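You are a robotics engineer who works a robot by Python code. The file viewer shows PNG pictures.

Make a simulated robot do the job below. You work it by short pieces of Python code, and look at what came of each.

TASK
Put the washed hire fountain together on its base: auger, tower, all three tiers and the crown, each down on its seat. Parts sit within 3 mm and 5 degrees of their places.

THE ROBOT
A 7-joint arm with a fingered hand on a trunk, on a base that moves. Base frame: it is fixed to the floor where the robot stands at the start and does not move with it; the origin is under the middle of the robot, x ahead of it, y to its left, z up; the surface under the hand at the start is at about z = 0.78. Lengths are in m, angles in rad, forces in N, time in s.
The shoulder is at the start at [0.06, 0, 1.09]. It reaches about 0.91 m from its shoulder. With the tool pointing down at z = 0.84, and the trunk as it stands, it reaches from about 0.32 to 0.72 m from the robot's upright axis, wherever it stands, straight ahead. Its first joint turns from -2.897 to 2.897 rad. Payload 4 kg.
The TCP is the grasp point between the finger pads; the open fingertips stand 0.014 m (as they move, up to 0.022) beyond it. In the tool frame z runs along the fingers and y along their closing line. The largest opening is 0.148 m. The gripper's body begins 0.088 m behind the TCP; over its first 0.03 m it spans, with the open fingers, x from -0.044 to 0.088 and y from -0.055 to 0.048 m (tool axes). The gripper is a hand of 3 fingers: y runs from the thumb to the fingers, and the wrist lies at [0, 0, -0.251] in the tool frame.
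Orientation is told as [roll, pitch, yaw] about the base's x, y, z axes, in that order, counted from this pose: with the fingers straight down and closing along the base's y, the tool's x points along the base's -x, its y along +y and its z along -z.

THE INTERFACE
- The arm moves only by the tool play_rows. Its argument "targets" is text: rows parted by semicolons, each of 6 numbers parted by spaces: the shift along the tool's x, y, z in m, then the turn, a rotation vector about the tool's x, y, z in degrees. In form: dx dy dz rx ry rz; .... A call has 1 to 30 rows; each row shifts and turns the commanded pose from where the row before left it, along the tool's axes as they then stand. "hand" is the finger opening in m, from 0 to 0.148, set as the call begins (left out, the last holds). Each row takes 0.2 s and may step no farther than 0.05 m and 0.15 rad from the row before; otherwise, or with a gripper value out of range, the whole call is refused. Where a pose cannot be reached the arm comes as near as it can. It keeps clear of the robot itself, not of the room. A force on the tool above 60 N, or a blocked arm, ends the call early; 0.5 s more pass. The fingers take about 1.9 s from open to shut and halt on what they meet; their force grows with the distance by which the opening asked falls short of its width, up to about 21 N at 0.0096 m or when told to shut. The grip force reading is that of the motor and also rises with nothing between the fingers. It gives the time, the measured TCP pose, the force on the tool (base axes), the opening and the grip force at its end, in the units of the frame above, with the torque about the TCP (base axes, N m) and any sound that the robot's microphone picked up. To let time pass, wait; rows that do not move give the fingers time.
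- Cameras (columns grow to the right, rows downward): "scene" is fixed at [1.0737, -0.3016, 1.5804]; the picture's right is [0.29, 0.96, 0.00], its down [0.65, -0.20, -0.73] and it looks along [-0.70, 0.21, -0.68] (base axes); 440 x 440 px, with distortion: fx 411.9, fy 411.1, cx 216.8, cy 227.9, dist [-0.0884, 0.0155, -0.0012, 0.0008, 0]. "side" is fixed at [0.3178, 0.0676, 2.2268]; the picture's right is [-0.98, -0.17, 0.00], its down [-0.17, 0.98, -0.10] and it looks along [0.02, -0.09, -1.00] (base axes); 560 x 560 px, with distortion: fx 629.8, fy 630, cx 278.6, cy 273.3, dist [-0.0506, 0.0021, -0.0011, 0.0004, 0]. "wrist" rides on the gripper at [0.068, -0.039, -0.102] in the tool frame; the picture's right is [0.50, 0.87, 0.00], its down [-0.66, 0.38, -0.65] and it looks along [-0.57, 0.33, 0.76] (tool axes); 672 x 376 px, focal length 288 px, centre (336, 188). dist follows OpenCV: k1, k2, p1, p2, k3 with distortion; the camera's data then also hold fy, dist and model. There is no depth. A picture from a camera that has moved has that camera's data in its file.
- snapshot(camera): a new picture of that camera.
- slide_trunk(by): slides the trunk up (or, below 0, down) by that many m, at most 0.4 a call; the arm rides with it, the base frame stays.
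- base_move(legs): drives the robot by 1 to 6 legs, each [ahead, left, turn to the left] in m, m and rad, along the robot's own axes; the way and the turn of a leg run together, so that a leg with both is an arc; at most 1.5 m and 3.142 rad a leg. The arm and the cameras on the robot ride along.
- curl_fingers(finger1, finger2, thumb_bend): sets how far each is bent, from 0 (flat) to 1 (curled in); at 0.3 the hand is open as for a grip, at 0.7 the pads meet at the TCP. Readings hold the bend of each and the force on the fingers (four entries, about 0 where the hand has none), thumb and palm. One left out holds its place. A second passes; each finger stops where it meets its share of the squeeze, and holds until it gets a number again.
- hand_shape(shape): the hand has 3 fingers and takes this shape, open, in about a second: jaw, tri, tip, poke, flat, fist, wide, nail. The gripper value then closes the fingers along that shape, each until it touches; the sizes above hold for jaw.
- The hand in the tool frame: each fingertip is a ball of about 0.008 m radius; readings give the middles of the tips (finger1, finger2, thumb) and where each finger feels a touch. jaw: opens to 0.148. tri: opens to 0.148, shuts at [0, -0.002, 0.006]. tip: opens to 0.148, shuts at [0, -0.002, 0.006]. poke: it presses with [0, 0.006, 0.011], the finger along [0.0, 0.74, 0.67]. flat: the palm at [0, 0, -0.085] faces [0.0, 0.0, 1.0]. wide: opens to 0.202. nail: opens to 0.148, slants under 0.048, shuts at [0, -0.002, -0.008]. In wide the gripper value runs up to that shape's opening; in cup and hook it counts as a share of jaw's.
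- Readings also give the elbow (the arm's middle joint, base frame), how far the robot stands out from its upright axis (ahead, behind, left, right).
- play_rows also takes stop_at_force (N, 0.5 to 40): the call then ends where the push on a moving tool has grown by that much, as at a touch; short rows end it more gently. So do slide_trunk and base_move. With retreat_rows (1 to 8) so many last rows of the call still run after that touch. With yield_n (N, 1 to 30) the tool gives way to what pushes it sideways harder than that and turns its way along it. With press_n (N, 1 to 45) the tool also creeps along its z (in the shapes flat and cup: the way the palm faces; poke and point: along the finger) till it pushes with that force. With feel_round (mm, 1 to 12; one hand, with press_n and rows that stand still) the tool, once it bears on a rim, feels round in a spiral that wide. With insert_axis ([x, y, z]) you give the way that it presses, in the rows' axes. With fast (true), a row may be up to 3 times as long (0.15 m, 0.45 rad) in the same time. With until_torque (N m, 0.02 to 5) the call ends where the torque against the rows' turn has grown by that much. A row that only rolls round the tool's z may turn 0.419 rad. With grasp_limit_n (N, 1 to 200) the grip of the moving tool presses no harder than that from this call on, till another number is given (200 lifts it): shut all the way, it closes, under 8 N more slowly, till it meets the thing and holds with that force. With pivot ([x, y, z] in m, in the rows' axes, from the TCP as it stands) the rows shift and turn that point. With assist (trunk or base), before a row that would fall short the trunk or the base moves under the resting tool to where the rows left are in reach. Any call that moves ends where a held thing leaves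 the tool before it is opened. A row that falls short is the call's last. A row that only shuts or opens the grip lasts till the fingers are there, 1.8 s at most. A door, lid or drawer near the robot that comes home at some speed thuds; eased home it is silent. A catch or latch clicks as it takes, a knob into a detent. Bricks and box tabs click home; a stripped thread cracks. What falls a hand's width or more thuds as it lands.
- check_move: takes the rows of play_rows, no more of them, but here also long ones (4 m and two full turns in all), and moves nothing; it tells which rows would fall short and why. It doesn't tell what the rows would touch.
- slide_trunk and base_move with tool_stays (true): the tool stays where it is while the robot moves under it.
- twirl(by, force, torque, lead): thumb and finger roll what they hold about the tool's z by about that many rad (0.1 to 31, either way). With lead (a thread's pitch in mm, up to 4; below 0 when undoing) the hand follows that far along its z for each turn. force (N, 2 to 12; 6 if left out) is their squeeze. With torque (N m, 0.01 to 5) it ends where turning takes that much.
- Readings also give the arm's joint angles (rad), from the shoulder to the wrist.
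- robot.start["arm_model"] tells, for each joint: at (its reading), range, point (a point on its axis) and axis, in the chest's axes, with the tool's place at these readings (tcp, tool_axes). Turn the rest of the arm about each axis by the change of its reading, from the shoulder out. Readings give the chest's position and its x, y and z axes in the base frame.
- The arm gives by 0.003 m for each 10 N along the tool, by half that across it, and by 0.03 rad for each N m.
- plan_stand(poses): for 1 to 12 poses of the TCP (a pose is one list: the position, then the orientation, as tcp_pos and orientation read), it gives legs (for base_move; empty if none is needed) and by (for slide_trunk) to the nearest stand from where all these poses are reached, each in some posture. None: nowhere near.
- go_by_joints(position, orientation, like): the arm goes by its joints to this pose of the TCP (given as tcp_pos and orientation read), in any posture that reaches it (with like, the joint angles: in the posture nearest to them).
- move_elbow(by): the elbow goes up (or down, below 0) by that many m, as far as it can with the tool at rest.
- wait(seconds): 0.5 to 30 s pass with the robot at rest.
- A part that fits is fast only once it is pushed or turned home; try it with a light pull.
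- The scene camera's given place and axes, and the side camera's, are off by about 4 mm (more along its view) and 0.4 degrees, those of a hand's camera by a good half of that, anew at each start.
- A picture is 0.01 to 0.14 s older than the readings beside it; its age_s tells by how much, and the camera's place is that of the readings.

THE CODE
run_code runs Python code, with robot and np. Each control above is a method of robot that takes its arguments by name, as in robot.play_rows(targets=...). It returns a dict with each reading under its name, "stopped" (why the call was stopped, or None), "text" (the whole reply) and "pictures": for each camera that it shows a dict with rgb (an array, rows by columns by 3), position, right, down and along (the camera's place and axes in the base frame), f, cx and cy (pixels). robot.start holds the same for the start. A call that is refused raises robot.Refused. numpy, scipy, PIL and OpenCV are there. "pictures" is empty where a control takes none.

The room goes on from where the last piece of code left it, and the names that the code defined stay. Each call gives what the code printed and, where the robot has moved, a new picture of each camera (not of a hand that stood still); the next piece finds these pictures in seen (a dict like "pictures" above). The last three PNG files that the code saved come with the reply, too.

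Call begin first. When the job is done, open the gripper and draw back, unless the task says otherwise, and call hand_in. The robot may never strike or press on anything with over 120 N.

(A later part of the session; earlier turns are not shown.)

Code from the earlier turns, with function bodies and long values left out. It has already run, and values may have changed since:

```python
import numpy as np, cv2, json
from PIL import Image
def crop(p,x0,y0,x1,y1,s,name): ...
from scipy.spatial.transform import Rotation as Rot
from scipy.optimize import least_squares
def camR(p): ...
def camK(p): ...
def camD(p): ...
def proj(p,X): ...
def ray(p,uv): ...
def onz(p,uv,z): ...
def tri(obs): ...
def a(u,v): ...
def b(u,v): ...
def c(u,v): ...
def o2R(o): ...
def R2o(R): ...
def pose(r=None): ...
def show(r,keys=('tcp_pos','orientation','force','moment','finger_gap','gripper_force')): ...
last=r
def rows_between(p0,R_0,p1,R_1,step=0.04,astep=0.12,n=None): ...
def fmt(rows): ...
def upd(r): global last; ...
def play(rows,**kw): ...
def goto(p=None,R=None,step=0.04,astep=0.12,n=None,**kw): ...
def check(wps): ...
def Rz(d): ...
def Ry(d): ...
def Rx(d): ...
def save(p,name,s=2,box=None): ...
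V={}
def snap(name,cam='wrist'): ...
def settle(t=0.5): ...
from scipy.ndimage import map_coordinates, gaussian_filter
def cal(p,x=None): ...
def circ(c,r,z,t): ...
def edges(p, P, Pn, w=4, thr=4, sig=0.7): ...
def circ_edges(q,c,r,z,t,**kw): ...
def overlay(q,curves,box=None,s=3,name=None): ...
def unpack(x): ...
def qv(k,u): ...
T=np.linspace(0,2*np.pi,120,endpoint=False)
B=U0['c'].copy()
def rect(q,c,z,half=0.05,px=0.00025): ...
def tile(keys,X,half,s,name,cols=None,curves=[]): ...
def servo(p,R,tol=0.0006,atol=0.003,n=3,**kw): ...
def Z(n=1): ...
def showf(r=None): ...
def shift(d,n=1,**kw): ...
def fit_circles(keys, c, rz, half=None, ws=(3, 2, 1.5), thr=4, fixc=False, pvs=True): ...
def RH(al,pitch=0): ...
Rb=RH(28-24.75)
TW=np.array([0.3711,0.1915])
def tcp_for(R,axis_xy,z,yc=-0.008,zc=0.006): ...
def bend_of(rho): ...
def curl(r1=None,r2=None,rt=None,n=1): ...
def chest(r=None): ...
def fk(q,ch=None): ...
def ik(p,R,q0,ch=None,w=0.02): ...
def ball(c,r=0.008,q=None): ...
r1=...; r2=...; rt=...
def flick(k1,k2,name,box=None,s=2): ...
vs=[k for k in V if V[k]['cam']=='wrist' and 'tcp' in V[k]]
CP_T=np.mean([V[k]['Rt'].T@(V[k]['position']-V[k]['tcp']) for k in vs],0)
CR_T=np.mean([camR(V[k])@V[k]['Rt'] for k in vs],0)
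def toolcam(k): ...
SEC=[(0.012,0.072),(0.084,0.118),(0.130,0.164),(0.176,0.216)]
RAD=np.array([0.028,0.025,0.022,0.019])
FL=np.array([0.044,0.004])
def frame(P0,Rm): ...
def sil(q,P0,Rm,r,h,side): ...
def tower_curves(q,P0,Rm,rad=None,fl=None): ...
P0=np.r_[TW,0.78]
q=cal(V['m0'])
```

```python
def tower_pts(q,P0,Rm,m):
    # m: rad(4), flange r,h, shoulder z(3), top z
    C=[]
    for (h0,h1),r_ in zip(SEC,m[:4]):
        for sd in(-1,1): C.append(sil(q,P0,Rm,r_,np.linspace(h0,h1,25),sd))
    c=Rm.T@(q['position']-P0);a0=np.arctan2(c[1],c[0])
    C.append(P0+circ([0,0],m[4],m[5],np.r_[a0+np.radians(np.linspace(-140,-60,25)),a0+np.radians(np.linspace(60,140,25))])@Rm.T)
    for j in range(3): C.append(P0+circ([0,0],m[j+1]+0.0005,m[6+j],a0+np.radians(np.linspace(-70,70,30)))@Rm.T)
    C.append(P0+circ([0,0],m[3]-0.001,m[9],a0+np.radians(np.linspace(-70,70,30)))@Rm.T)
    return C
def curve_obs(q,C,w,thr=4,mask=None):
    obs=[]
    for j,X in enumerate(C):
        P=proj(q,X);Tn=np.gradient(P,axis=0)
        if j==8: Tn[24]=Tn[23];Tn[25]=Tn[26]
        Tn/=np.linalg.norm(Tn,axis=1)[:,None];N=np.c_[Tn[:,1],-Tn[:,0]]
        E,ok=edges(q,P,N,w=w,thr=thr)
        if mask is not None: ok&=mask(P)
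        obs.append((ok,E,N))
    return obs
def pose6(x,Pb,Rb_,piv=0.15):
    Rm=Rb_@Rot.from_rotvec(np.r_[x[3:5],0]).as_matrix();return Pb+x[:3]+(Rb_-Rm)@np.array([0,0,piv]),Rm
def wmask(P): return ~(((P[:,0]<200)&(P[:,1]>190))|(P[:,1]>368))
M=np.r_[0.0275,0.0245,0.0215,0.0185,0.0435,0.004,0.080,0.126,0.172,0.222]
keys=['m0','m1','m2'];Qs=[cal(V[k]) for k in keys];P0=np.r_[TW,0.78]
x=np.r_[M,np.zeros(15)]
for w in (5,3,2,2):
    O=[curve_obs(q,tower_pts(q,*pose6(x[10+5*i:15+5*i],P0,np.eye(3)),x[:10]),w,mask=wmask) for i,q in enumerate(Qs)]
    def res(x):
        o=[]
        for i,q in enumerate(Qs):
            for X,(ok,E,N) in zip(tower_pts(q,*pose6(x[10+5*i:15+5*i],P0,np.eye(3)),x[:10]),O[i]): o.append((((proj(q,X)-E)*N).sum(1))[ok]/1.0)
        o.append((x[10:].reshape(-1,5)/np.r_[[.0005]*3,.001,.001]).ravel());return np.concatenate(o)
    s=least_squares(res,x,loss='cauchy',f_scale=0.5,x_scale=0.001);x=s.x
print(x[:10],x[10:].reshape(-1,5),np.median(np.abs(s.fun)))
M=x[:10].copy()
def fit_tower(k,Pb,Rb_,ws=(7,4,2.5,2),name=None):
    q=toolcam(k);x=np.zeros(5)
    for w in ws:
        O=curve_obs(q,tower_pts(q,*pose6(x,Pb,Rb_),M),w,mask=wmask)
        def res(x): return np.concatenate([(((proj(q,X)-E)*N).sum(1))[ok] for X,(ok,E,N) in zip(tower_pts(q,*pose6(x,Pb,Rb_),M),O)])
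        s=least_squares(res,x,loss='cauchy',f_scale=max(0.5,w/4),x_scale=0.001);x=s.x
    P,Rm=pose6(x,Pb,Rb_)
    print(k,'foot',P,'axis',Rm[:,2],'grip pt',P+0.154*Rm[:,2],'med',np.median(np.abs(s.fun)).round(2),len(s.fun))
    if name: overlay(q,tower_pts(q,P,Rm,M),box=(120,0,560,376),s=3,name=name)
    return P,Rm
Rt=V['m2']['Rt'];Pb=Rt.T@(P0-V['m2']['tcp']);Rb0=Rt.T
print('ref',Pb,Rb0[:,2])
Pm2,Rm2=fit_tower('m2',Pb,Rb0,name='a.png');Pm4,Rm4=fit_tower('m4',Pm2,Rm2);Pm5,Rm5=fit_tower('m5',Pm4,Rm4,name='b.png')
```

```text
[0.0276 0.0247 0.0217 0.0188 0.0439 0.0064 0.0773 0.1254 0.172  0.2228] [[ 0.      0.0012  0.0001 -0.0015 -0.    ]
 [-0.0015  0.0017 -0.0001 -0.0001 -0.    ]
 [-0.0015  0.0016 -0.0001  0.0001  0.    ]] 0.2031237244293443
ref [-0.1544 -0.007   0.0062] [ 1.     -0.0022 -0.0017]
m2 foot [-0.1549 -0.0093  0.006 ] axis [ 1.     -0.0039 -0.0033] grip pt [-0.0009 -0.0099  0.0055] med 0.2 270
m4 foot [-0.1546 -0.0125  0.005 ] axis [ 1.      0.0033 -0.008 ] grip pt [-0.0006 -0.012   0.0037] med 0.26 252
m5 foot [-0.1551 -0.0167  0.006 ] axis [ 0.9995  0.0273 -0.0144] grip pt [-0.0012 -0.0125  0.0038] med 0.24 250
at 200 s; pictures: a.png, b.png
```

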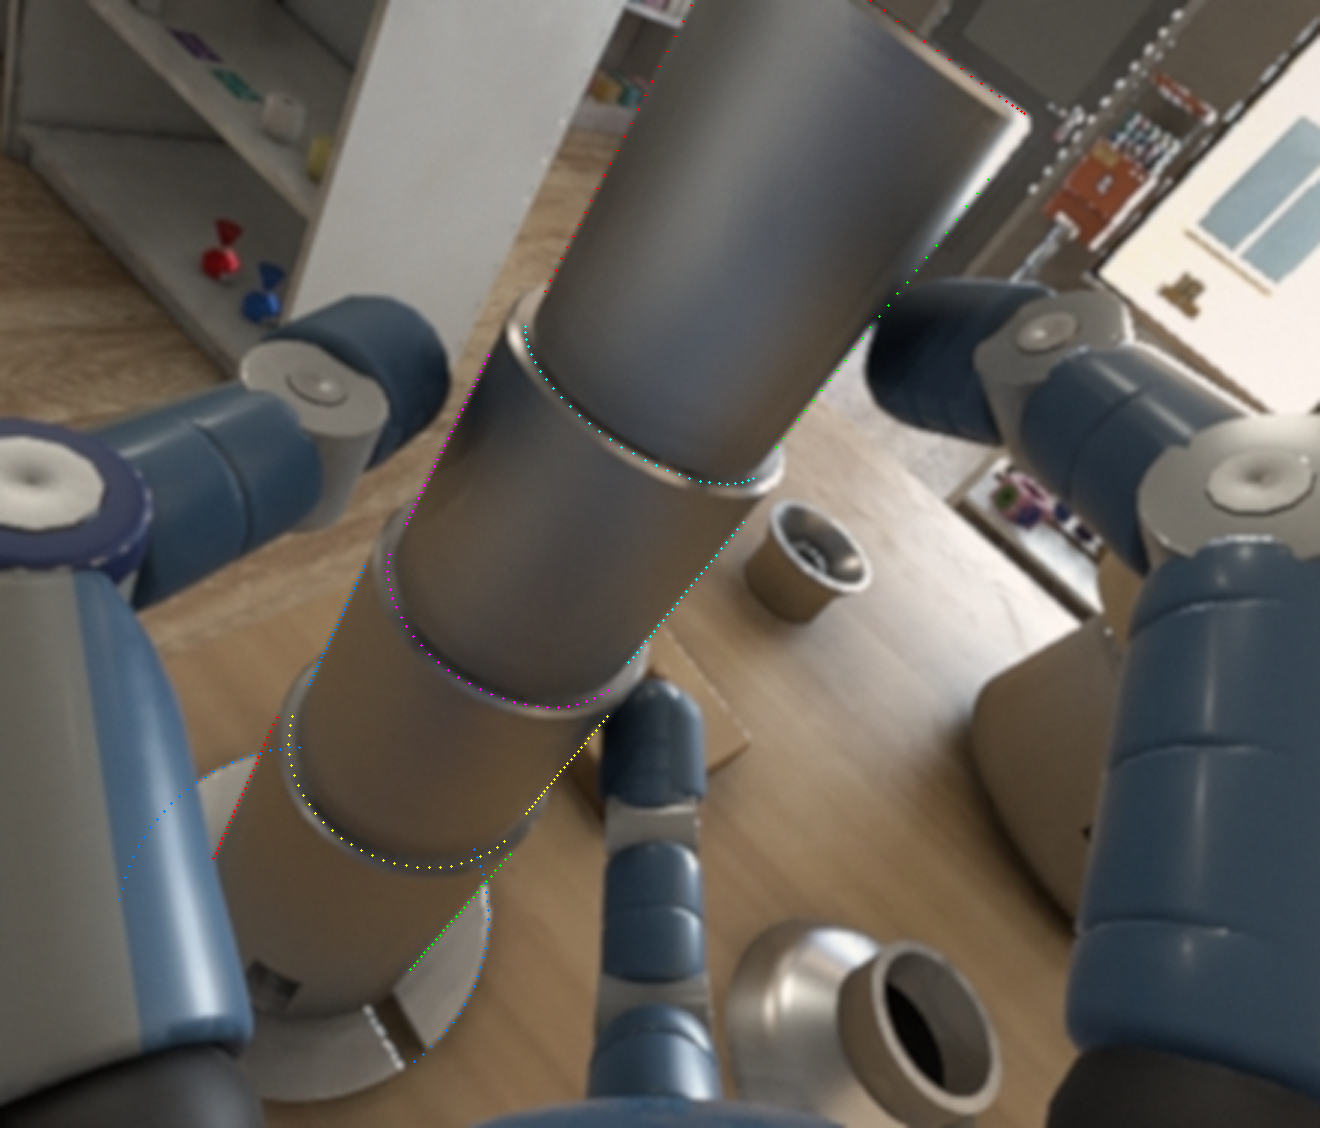

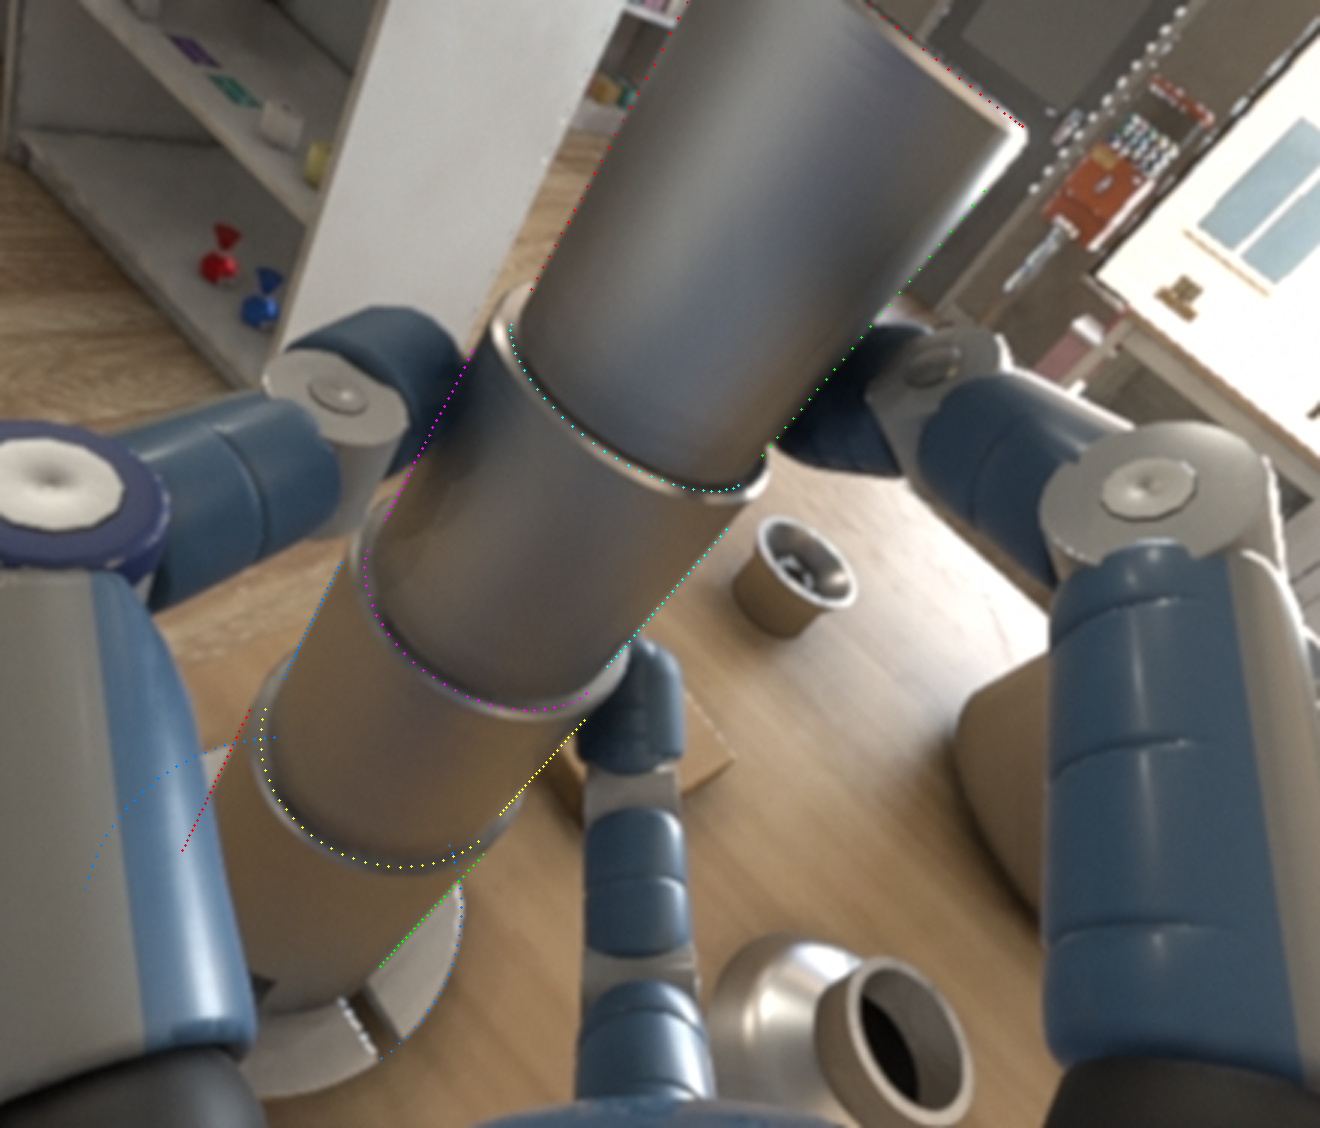

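```python
def rect_frame(q,P,Rm,h,half=0.05,px=0.0002):
    g=np.arange(-half,half,px);Xg,Yg=np.meshgrid(g,-g)
    Pp=proj(q,P+np.c_[Xg.ravel(),Yg.ravel(),np.full(Xg.size,h)]@Rm.T)
    return cv2.remap(q['rgb'],Pp[:,0].reshape(Xg.shape).astype('f4'),Pp[:,1].reshape(Xg.shape).astype('f4'),cv2.INTER_CUBIC)
def slot_profile(q,P,Rm,a0,h=0.0055,span=14):
    a_=np.radians(a0+np.arange(-span,span+.01,0.1));g=gaussian_filter(q['rgb'].astype(float).mean(2),0.5);pr=0
    rs=np.arange(0.032,0.0411,0.001)
    for r_ in rs:
        Pp=proj(q,P+circ([0,0],r_,h,a_)@Rm.T);pr=pr+map_coordinates(g,[Pp[:,1],Pp[:,0]],order=1)
    pr/=len(rs);d=np.gradient(gaussian_filter(pr,5));i0,i1=np.argmin(d),np.argmax(d)
    return np.degrees(a_[[i0,i1]]).round(2),np.degrees(a_[[i0,i1]].mean()).round(2)
q=cal(V['m0']);xx=x[10:15];Pw,Rw=pose6(xx,P0,np.eye(3))
print('m0',slot_profile(q,Pw,Rw,133),slot_profile(q,Pw,Rw,-107))
for k,P,Rm in(('m2',Pm2,Rm2),('m4',Pm4,Rm4),('m5',Pm5,Rm5)): print(k,slot_profile(toolcam(k),P,Rm,-107))
shift([0,0,0.12],8);goto([0.42,0.16,1.20],RH(24),step=0.015);goto([0.50,0.08,1.305],RH(12),step=0.015,astep=0.04);goto([0.58,-0.02,1.305],Rb,step=0.015,astep=0.04);settle(1);showf();print(last['joint angles'])
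snap('m6');Pm6,Rm6=fit_tower('m6',Pm5,Rm5,name='a.png');print(slot_profile(toolcam('m6'),Pm6,Rm6,-107))
Image.fromarray(np.hstack([rect_frame(q,Pw,Rw,0.0055),rect_frame(toolcam('m2'),Pm2,Rm2,0.0055),rect_frame(toolcam('m6'),Pm6,Rm6,0.0055)])).save('b.png')
```

```text
m0 (array([128.1, 137.4]), np.float64(132.75)) (array([-111.8, -102.7]), np.float64(-107.25))
m2 (array([-111.3, -101.7]), np.float64(-106.5))
m4 (array([-108.1,  -98.5]), np.float64(-103.3))
m5 (array([-108.5,  -98.8]), np.float64(-103.65))
tcp_pos=[0.5833, -0.021, 1.3063] | orientation=[3.135, 1.569, 0.059] | force=[0.7, -0.1, -3.1] | moment=[-0.04, -0.01, -0.02] | finger_gap=0.042 | gripper_force=11.8 | stopped= None
    [[0.0244, 0.0132, 0.0062], [-0.0393, 0.0167, 0.006], [0.0002, -0.038, 0.0056]] [7.4, 4.4, 0.0, 0.0, 11.6, 0.0] [('mean force', [0.04, 0.17, -3.35]), ('touch', [[0.0239, 0.0073, 0.0042], [-0.0381, 0.011, 0.0057], [0.0001, -0.0327, 0.0064]])]
[0.058, 0.541, -0.021, 1.497, -0.304, -0.492, 1.852]
m6 foot [-0.1553 -0.018   0.006 ] axis [ 0.9993  0.0319 -0.0172] grip pt [-0.0014 -0.013   0.0034] med 0.34 240
(array([-101.2,  -98.3]), np.float64(-99.75))
at 211 s; pictures: scene, wrist, side, a.png, b.png
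```

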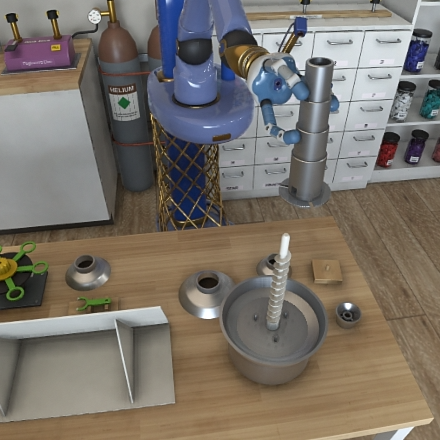

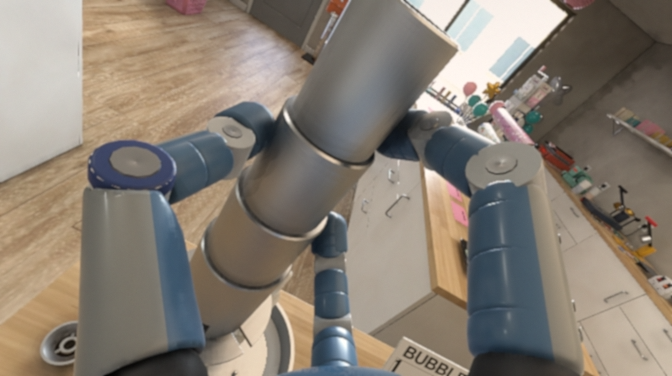

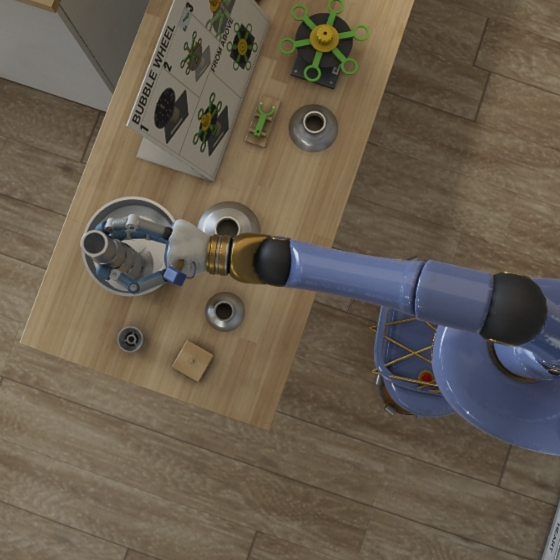

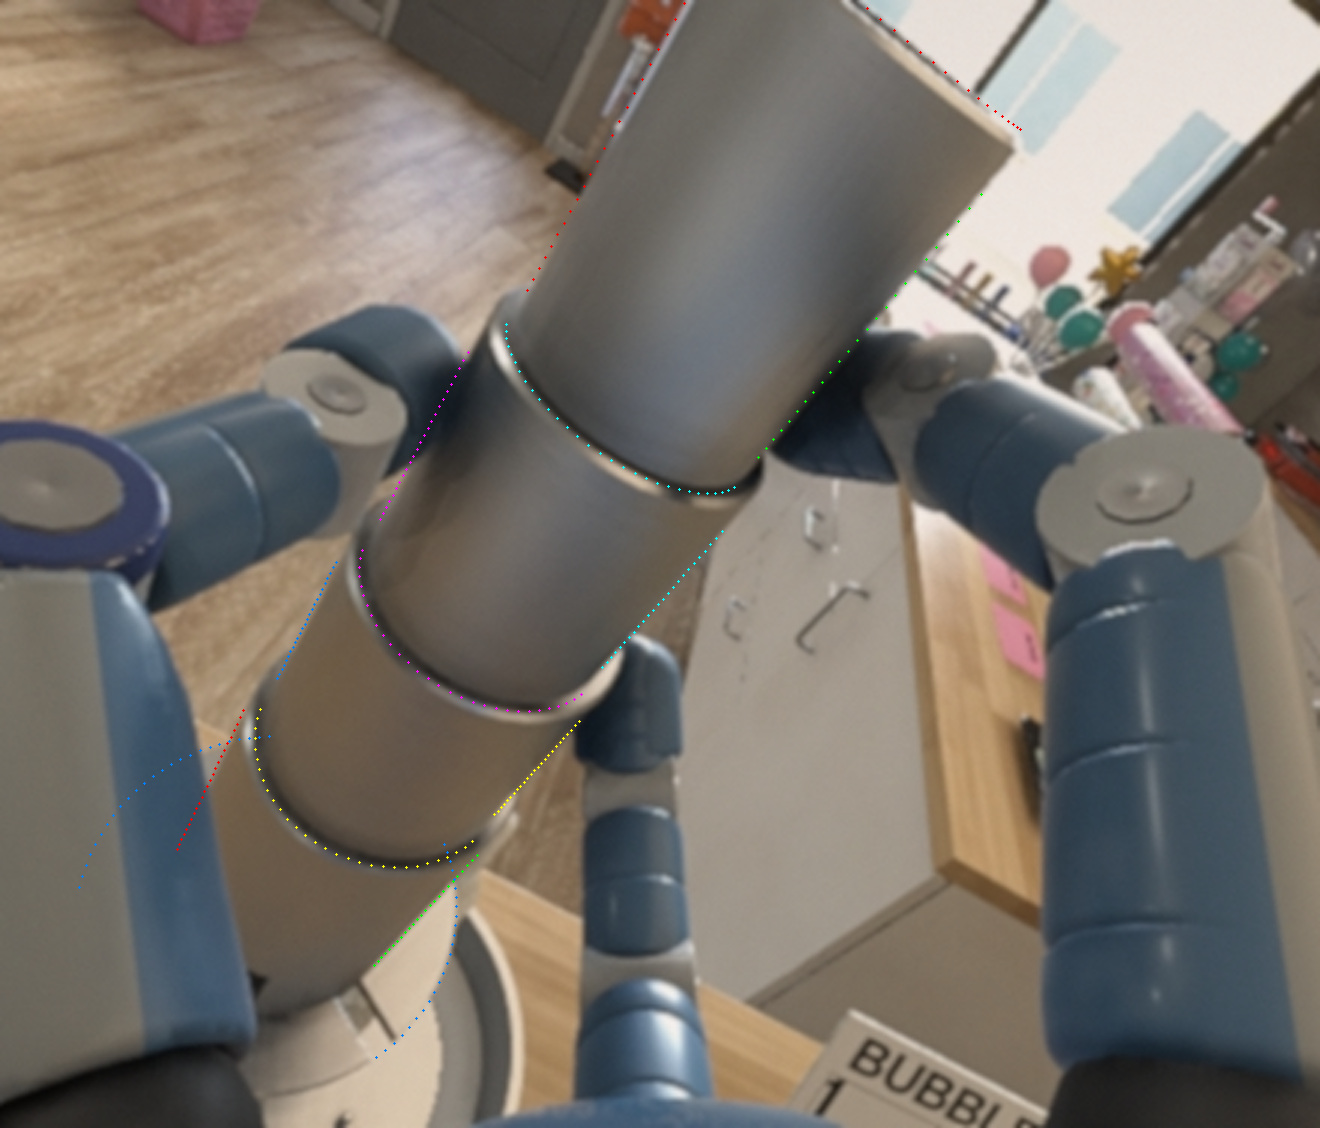

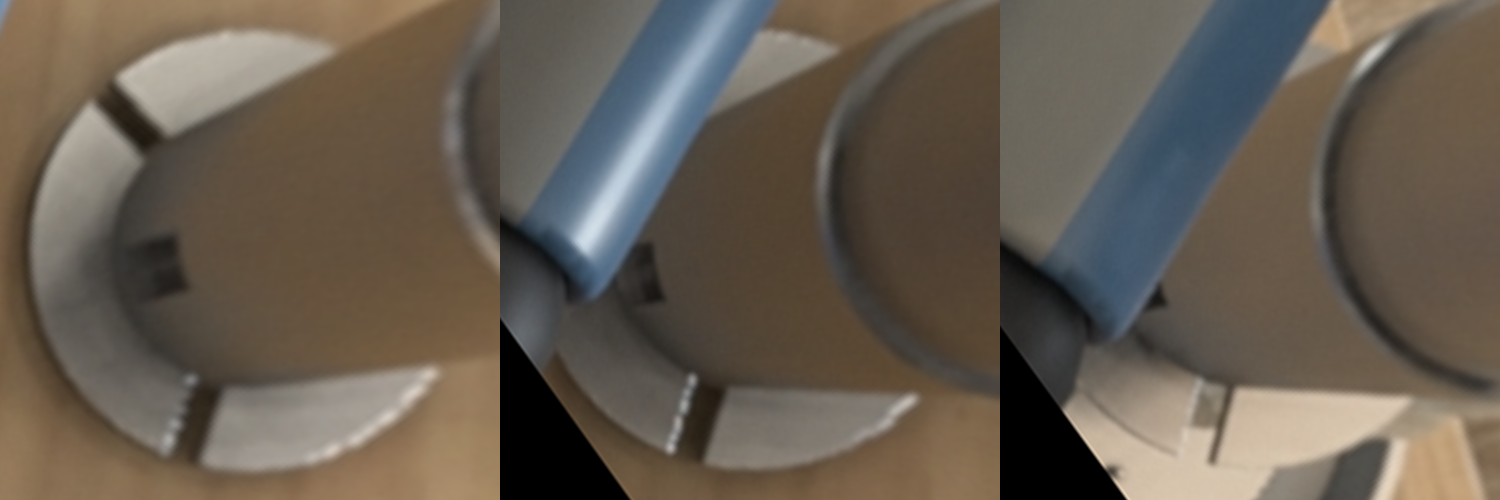

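```python
SL=-103.5
def tower_goal(P,Rm,zf,dxy=(0,0),dyaw=0):
    R=Rz(-11.55-(SL+120)+dyaw)@Rm.T;return np.r_[B+np.array(dxy),zf]-R@P,R
def tower_world(P,Rm):
    p,R=pose();return p+R@P,R@Rm
def fixed_check(tag,P,Rm,half=(75,45),s=(6,10)):
    snap(tag+'s','scene');snap(tag+'t','side');Pw,Rw=tower_world(P,Rm);print('tower foot',Pw,'axis',Rw[:,2],'slot',(np.degrees(np.arctan2(Rw[1,0],Rw[0,0]))+SL+120).round(2))
    for k,nm,h_,s_ in((tag+'s','b.png',half[0],s[0]),(tag+'t','c.png',half[1],s[1])):
        q=cal(V[k]);C=tower_curves(q,Pw,Rw,M[:4],M[4:6])+[Pw+circ([0,0],0.0145,0.2225,T[::2])@Rw.T]
        C+=[np.c_[np.full(30,B[0]),np.full(30,B[1]),np.linspace(0.871,1.126,30)]]
        C+=[np.vstack([Pw+np.c_[np.linspace(.03,.044,6)*np.cos(a_),np.linspace(.03,.044,6)*np.sin(a_),np.full(6,0.005)]@Rw.T for a_ in np.radians(SL+np.array([0,120,240]))])]
        tile([k],Pw+0.08*Rw[:,2],h_,s_,nm,curves=C)
p_,R_=tower_goal(Pm6,Rm6,1.140);print(p_)
goto(p_,R_,step=0.012,astep=0.03);servo(p_,R_,n=2);showf();print(last['joint angles'])
snap('m7');Pm7,Rm7=fit_tower('m7',Pm6,Rm6,ws=(3,2,2))
fixed_check('m7',Pm7,Rm7,half=(110,50),s=(5,10))
```

```text
[ 0.6489 -0.0748  1.2959]
tcp_pos=[0.6482, -0.0749, 1.296] | orientation=[1.079, 1.529, -2.059] | force=[0.1, -0.2, -3.1] | moment=[-0.02, 0.02, -0.09] | finger_gap=0.0414 | gripper_force=11.3 | stopped= None
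    [[0.0244, 0.0132, 0.0062], [-0.0393, 0.0167, 0.006], [0.0002, -0.038, 0.0056]] [7.5, 4.1, 0.0, 0.0, 11.7, 0.0] [('mean force', [-0.23, -0.29, -3.42]), ('touch', [[0.0245, 0.0068, 0.0055], [-0.0373, 0.0107, 0.0054], [-0.0003, -0.0325, 0.0057]])]
[0.15, 0.766, 0.037, 1.121, -0.41, -0.318, 1.899]
m7 foot [-0.1562 -0.0185  0.0062] axis [ 0.9992  0.0375 -0.0135] grip pt [-0.0023 -0.0127  0.0041] med 0.35 252
tower foot [ 0.6513 -0.0622  1.1391] axis [ 0.0062 -0.0007  1.    ] slot -11.16
at 215 s; pictures: scene, wrist, side, b.png, c.png
```

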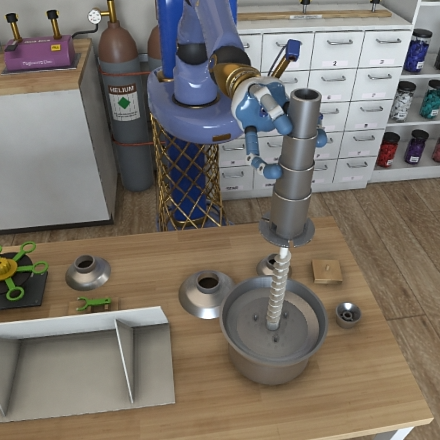

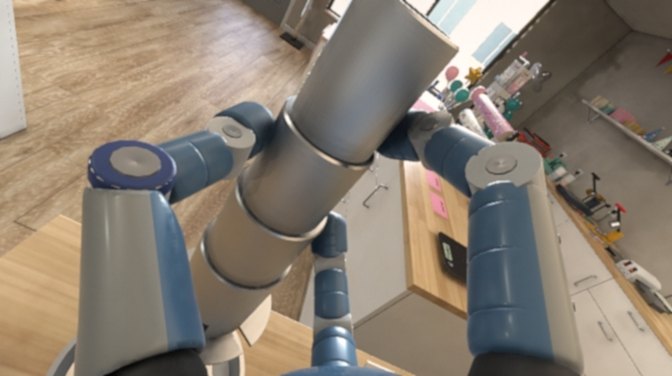

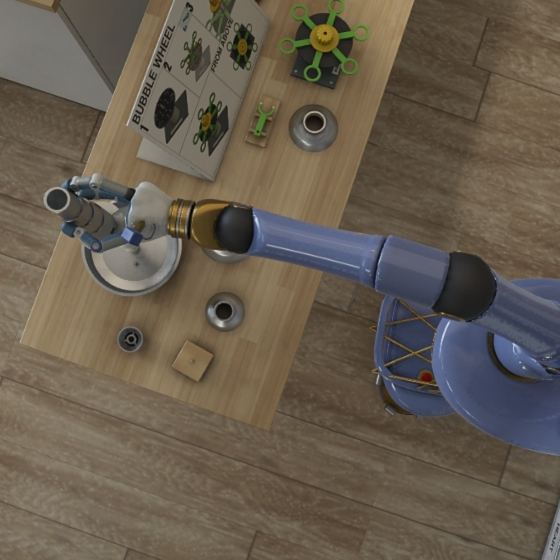

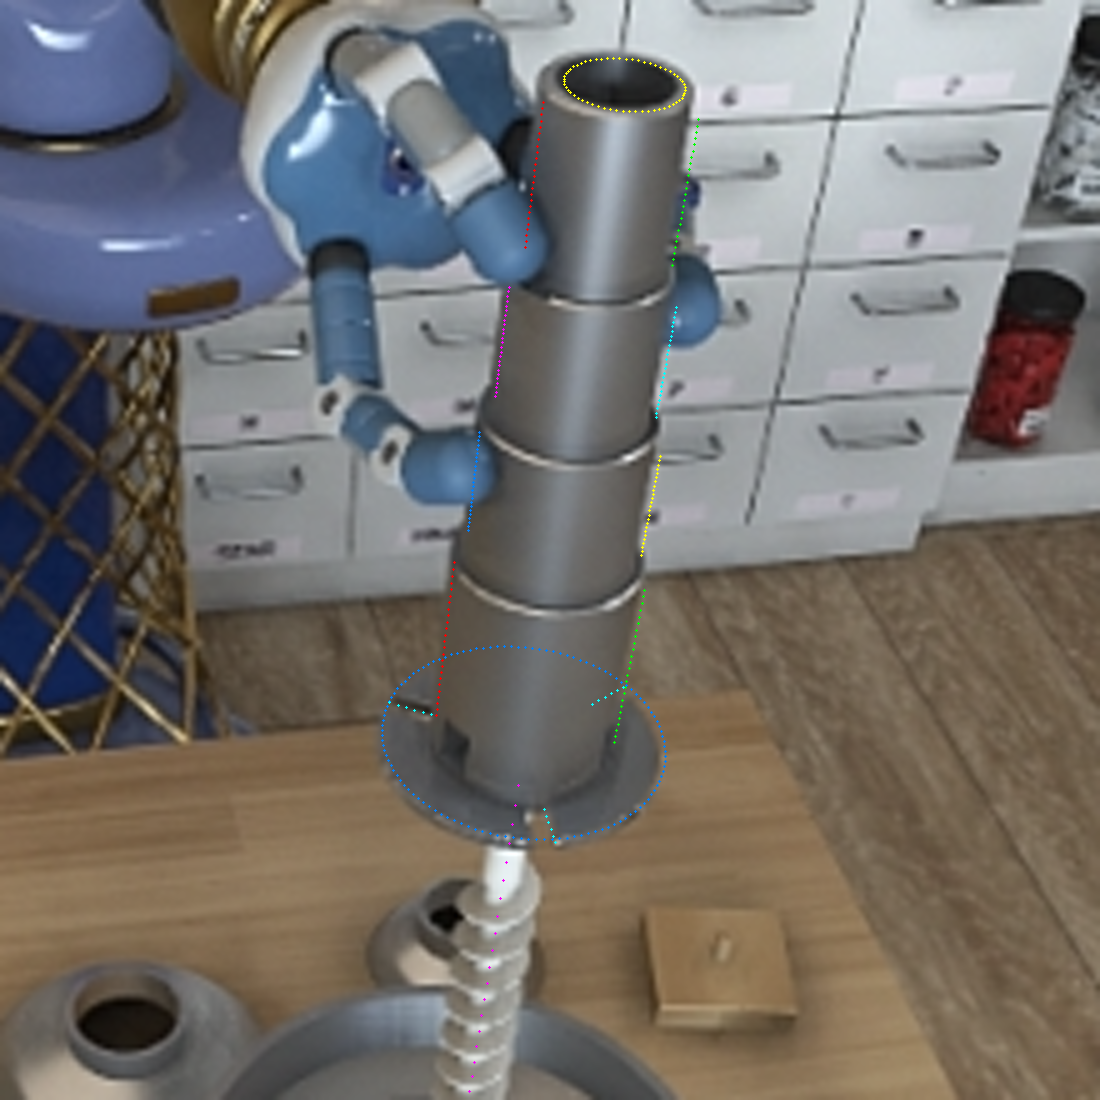

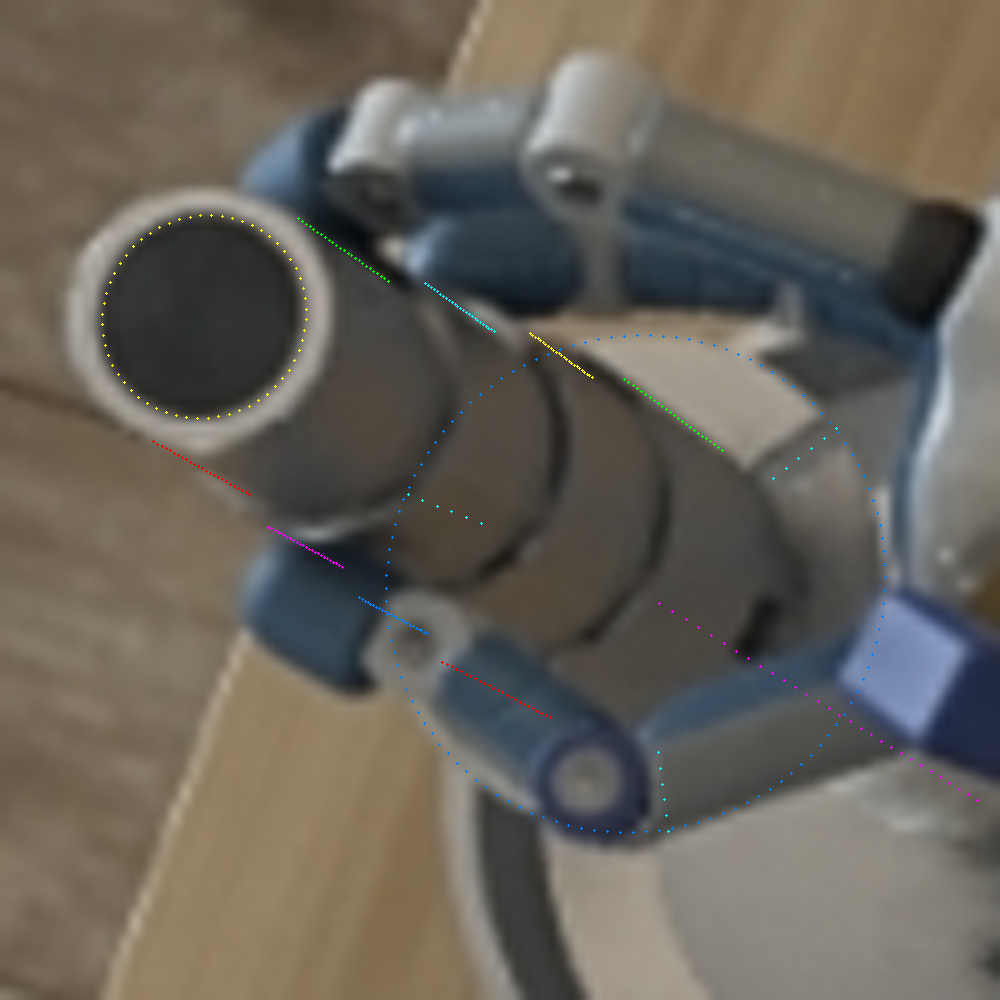

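```python
Pt,Rmt=Pm7,Rm7
def lower_tower(zf,step=0.005,F=2.5,**kw):
    p_,R_=tower_goal(Pt,Rmt,zf,**kw);r=goto(p_,R_,step=step,stop_at_force=F)
    Pw,Rw=tower_world(Pt,Rmt);print('foot',Pw,'ax',Rw[:,2],r['force'],r['moment'],r['finger forces'],r['joint angles']);return r
for zf in (1.10,1.07,1.02,0.97,0.93):
    r=lower_tower(zf)
    if r['stopped']:break
settle();showf();snap('m8');Pt,Rmt=fit_tower('m8',Pt,Rmt,ws=(4,2,2));print(slot_profile(toolcam('m8'),Pt,Rmt,-104))
fixed_check('m8',Pt,Rmt,half=(90,45),s=(6,10))
```

```text
foot [ 0.6533 -0.0626  1.1   ] ax [-0.0002  0.0042  1.    ] [0.2, -0.5, -3.5] [-0.05, 0.02, 0.01] [7.6, 4.2, 0.0, 0.1, 11.7, 0.0] [0.093, 0.806, -0.061, 1.182, -0.314, -0.428, 1.861]
foot [ 0.6528 -0.0609  1.0706] ax [-0.0023 -0.0056  1.    ] [0.9, 0.3, -3.4] [-0.04, 0.01, -0.01] [7.6, 4.1, 0.0, 0.0, 11.8, 0.1] [0.086, 0.841, -0.07, 1.216, -0.267, -0.496, 1.826]
foot [ 0.6511 -0.0602  1.019 ] ax [-0.0031 -0.0054  1.    ] [0.1, 0.1, -2.1] [-0.02, 0.03, 0.01] [7.6, 4.3, 0.0, 0.1, 11.6, 0.1] [0.082, 0.909, -0.075, 1.25, -0.218, -0.595, 1.778]
foot [ 0.6522 -0.0619  0.9699] ax [0.001  0.0017 1.    ] [0.1, -0.2, -3.1] [-0.02, 0.03, -0.03] [7.6, 4.2, 0.0, 0.0, 11.6, 0.0] [0.073, 0.998, -0.098, 1.241, -0.201, -0.672, 1.77]
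foot [ 0.652  -0.0632  0.9302] ax [0.0009 0.0027 1.    ] [-0.4, 0.0, -2.6] [-0.04, 0.01, 0.0] [7.6, 4.0, 0.0, 0.0, 11.7, 0.0] [0.079, 1.073, -0.091, 1.227, -0.182, -0.731, 1.745]
tcp_pos=[0.6481, -0.0753, 1.0869] | orientation=[1.216, 1.53, -1.927] | force=[-0.2, 0.3, -3.6] | moment=[-0.04, 0.02, 0.0] | finger_gap=0.0414 | gripper_force=11.7 | stopped= None
    [[0.0242, 0.0129, 0.0059], [-0.0381, 0.0171, 0.0058], [0.0002, -0.038, 0.0056]] [7.6, 4.0, 0.0, 0.0, 11.7, 0.0] [('mean force', [0.04, 0.29, -2.91]), ('touch', [[0.0237, 0.0065, 0.0057], [-0.0376, 0.0106, 0.0059], [0.0001, -0.0337, 0.0064]])]
m8 foot [-0.1562 -0.0189  0.0061] axis [ 0.9991  0.0391 -0.0145] grip pt [-0.0023 -0.0129  0.0039] med 0.29 249
(array([-100.9,  -98. ]), np.float64(-99.45))
tower foot [ 0.652  -0.0624  0.9301] axis [-0.0003 -0.0009  1.    ] slot -11.44
at 227 s; pictures: scene, wrist, side, b.png, c.png
```

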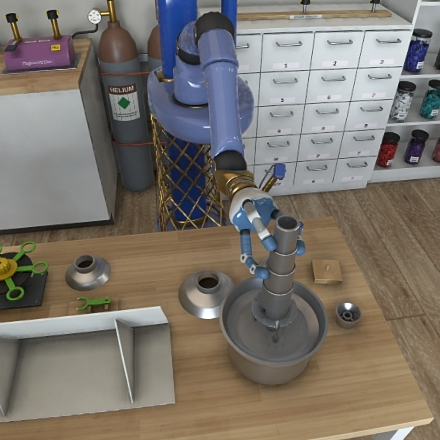

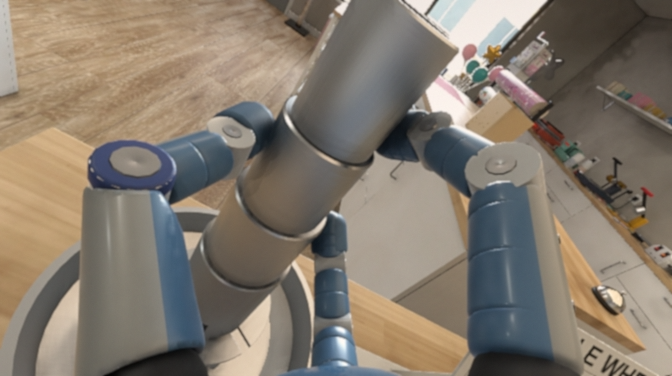

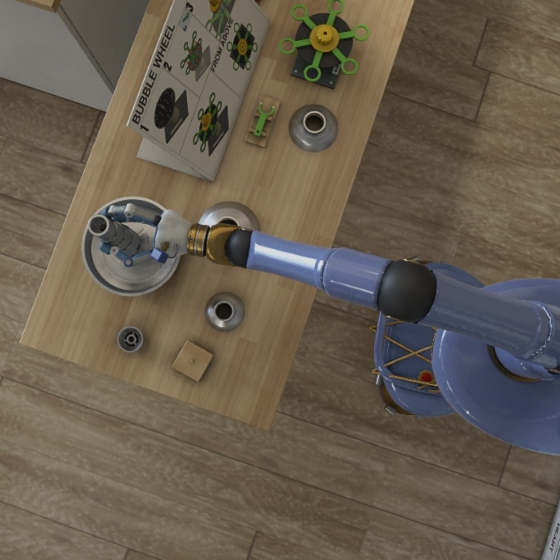

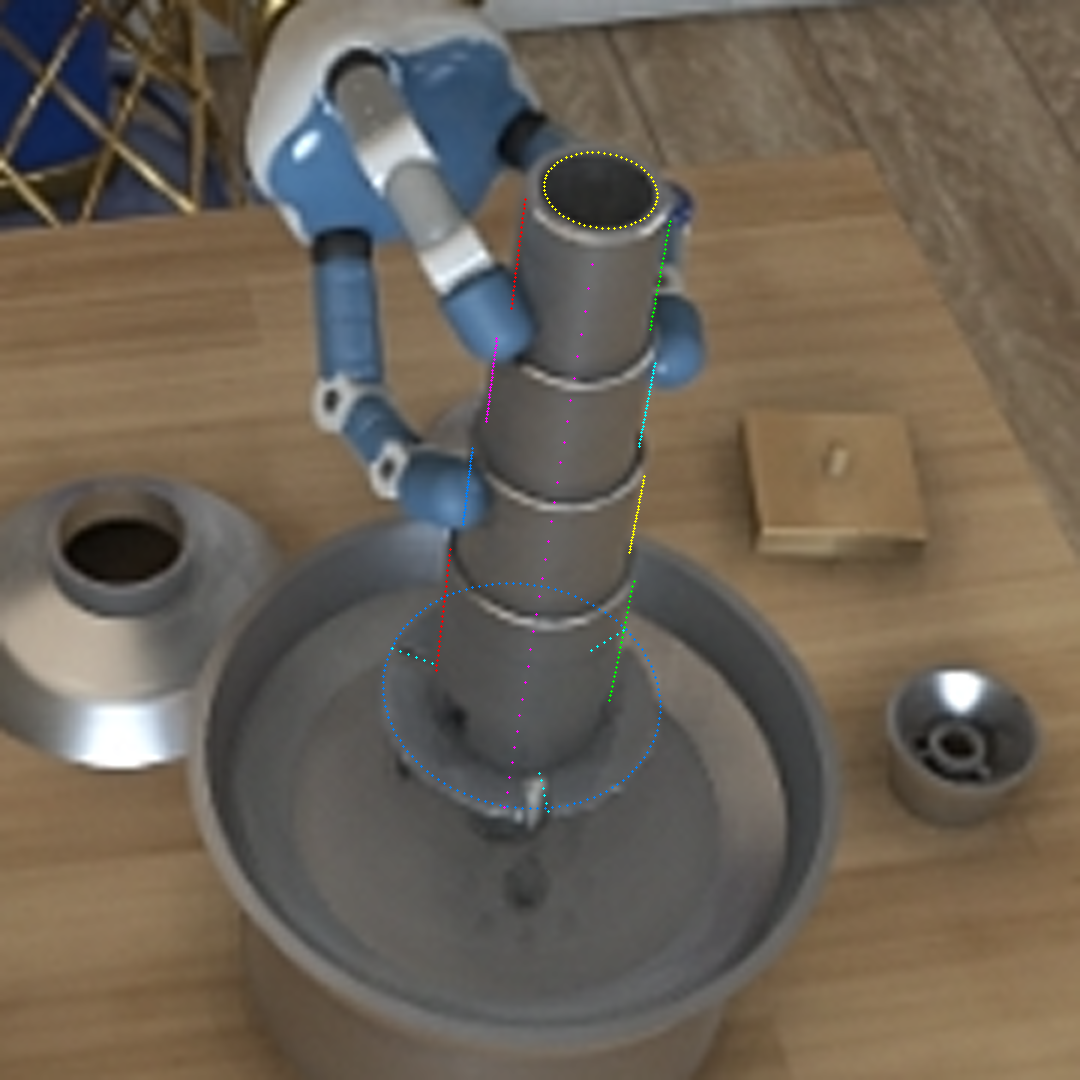

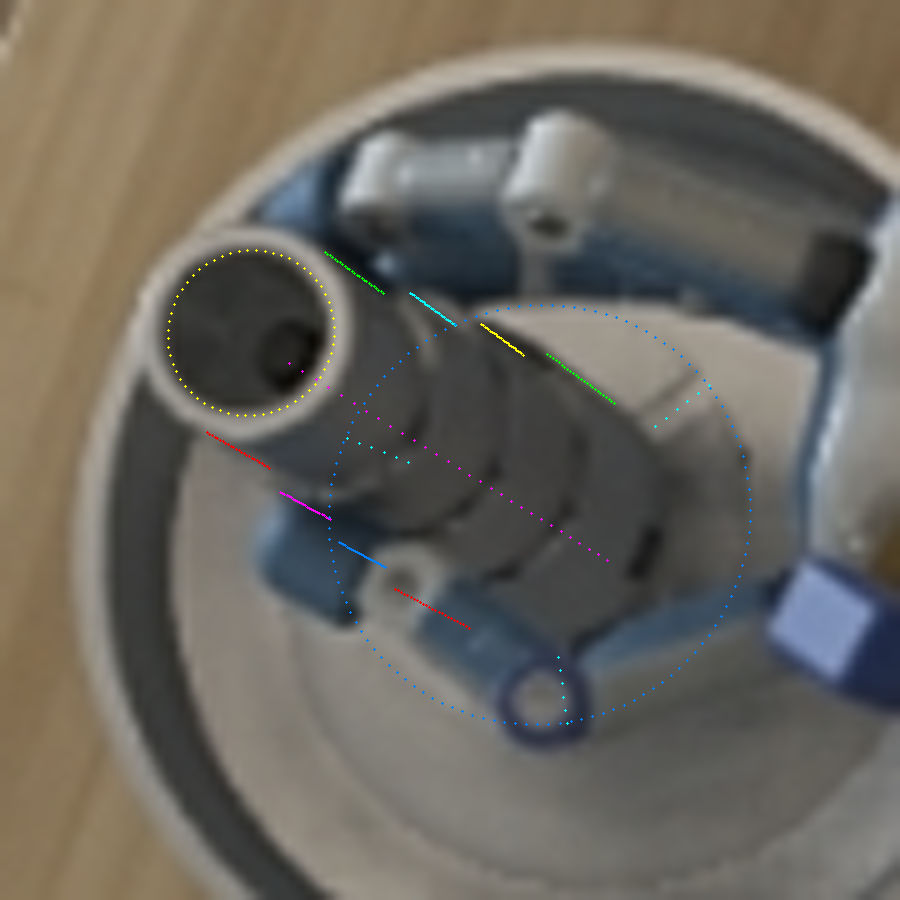

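```python
lower_tower(0.890,step=0.004);settle();showf()
snap('m9');snap('m9s','scene');snap('m9t','side');Pt,Rmt=fit_tower('m9',Pt,Rmt,ws=(3,2,2));Pw,Rw=tower_world(Pt,Rmt);print(Pw,Rw[:,2])
PINS=[B+0.036*np.array([np.cos(a_),np.sin(a_)]) for a_ in np.radians([-11.55,108.45,228.45])]
def rect_marks(q,z,gain=1.0):
    im=rect(q,B,z,half=0.055,px=0.0002).astype(float);m_=im.mean();im=np.clip((im-m_)*gain+128,0,255).astype('u1').copy()
    for p_ in PINS: cv2.circle(im,(int(round((p_[0]-B[0]+0.055)/0.0002)),int(round((B[1]-p_[1]+0.055)/0.0002))),12,(255,0,0),1)
    cv2.circle(im,(275,275),220,(0,255,0),1);return im
Image.fromarray(np.hstack([rect_marks(cal(V['m9']),Pw[2]+0.005,1.5),rect_marks(cal(V['m9s']),Pw[2]+0.005,3),rect_marks(cal(V['m9t']),Pw[2]+0.005,2)])).save('a.png')
tile(['m9s'],[B[0],B[1],0.89],32,14,'b.png');
```

```text
foot [ 0.6514 -0.0611  0.8902] ax [0.0006 0.002  1.    ] [-0.6, -1.0, -3.4] [0.02, -0.03, 0.01] [7.5, 4.1, 0.0, 0.0, 11.6, 0.0] [0.08, 1.157, -0.082, 1.194, -0.161, -0.778, 1.719]
tcp_pos=[0.6476, -0.0736, 1.0473] | orientation=[1.221, 1.528, -1.921] | force=[0.4, -0.6, -3.1] | moment=[-0.02, 0.02, 0.05] | finger_gap=0.0412 | gripper_force=12.1 | stopped= None
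    [[0.0242, 0.0129, 0.0059], [-0.0381, 0.0171, 0.0058], [0.0002, -0.038, 0.0056]] [7.6, 4.2, 0.1, 0.1, 11.7, 0.0] [('mean force', [0.04, 0.2, -3.34]), ('touch', [[0.024, 0.0068, 0.0049], [-0.0376, 0.0115, 0.0062], [0.0, -0.0333, 0.0061]])]
m9 foot [-0.1563 -0.0189  0.0062] axis [ 0.9991  0.0396 -0.0147] grip pt [-0.0024 -0.0128  0.004 ] med 0.35 245
[ 0.6515 -0.061   0.8903] [-0.0001  0.0006  1.    ]
at 230 s; pictures: scene, wrist, side, a.png, b.png
```

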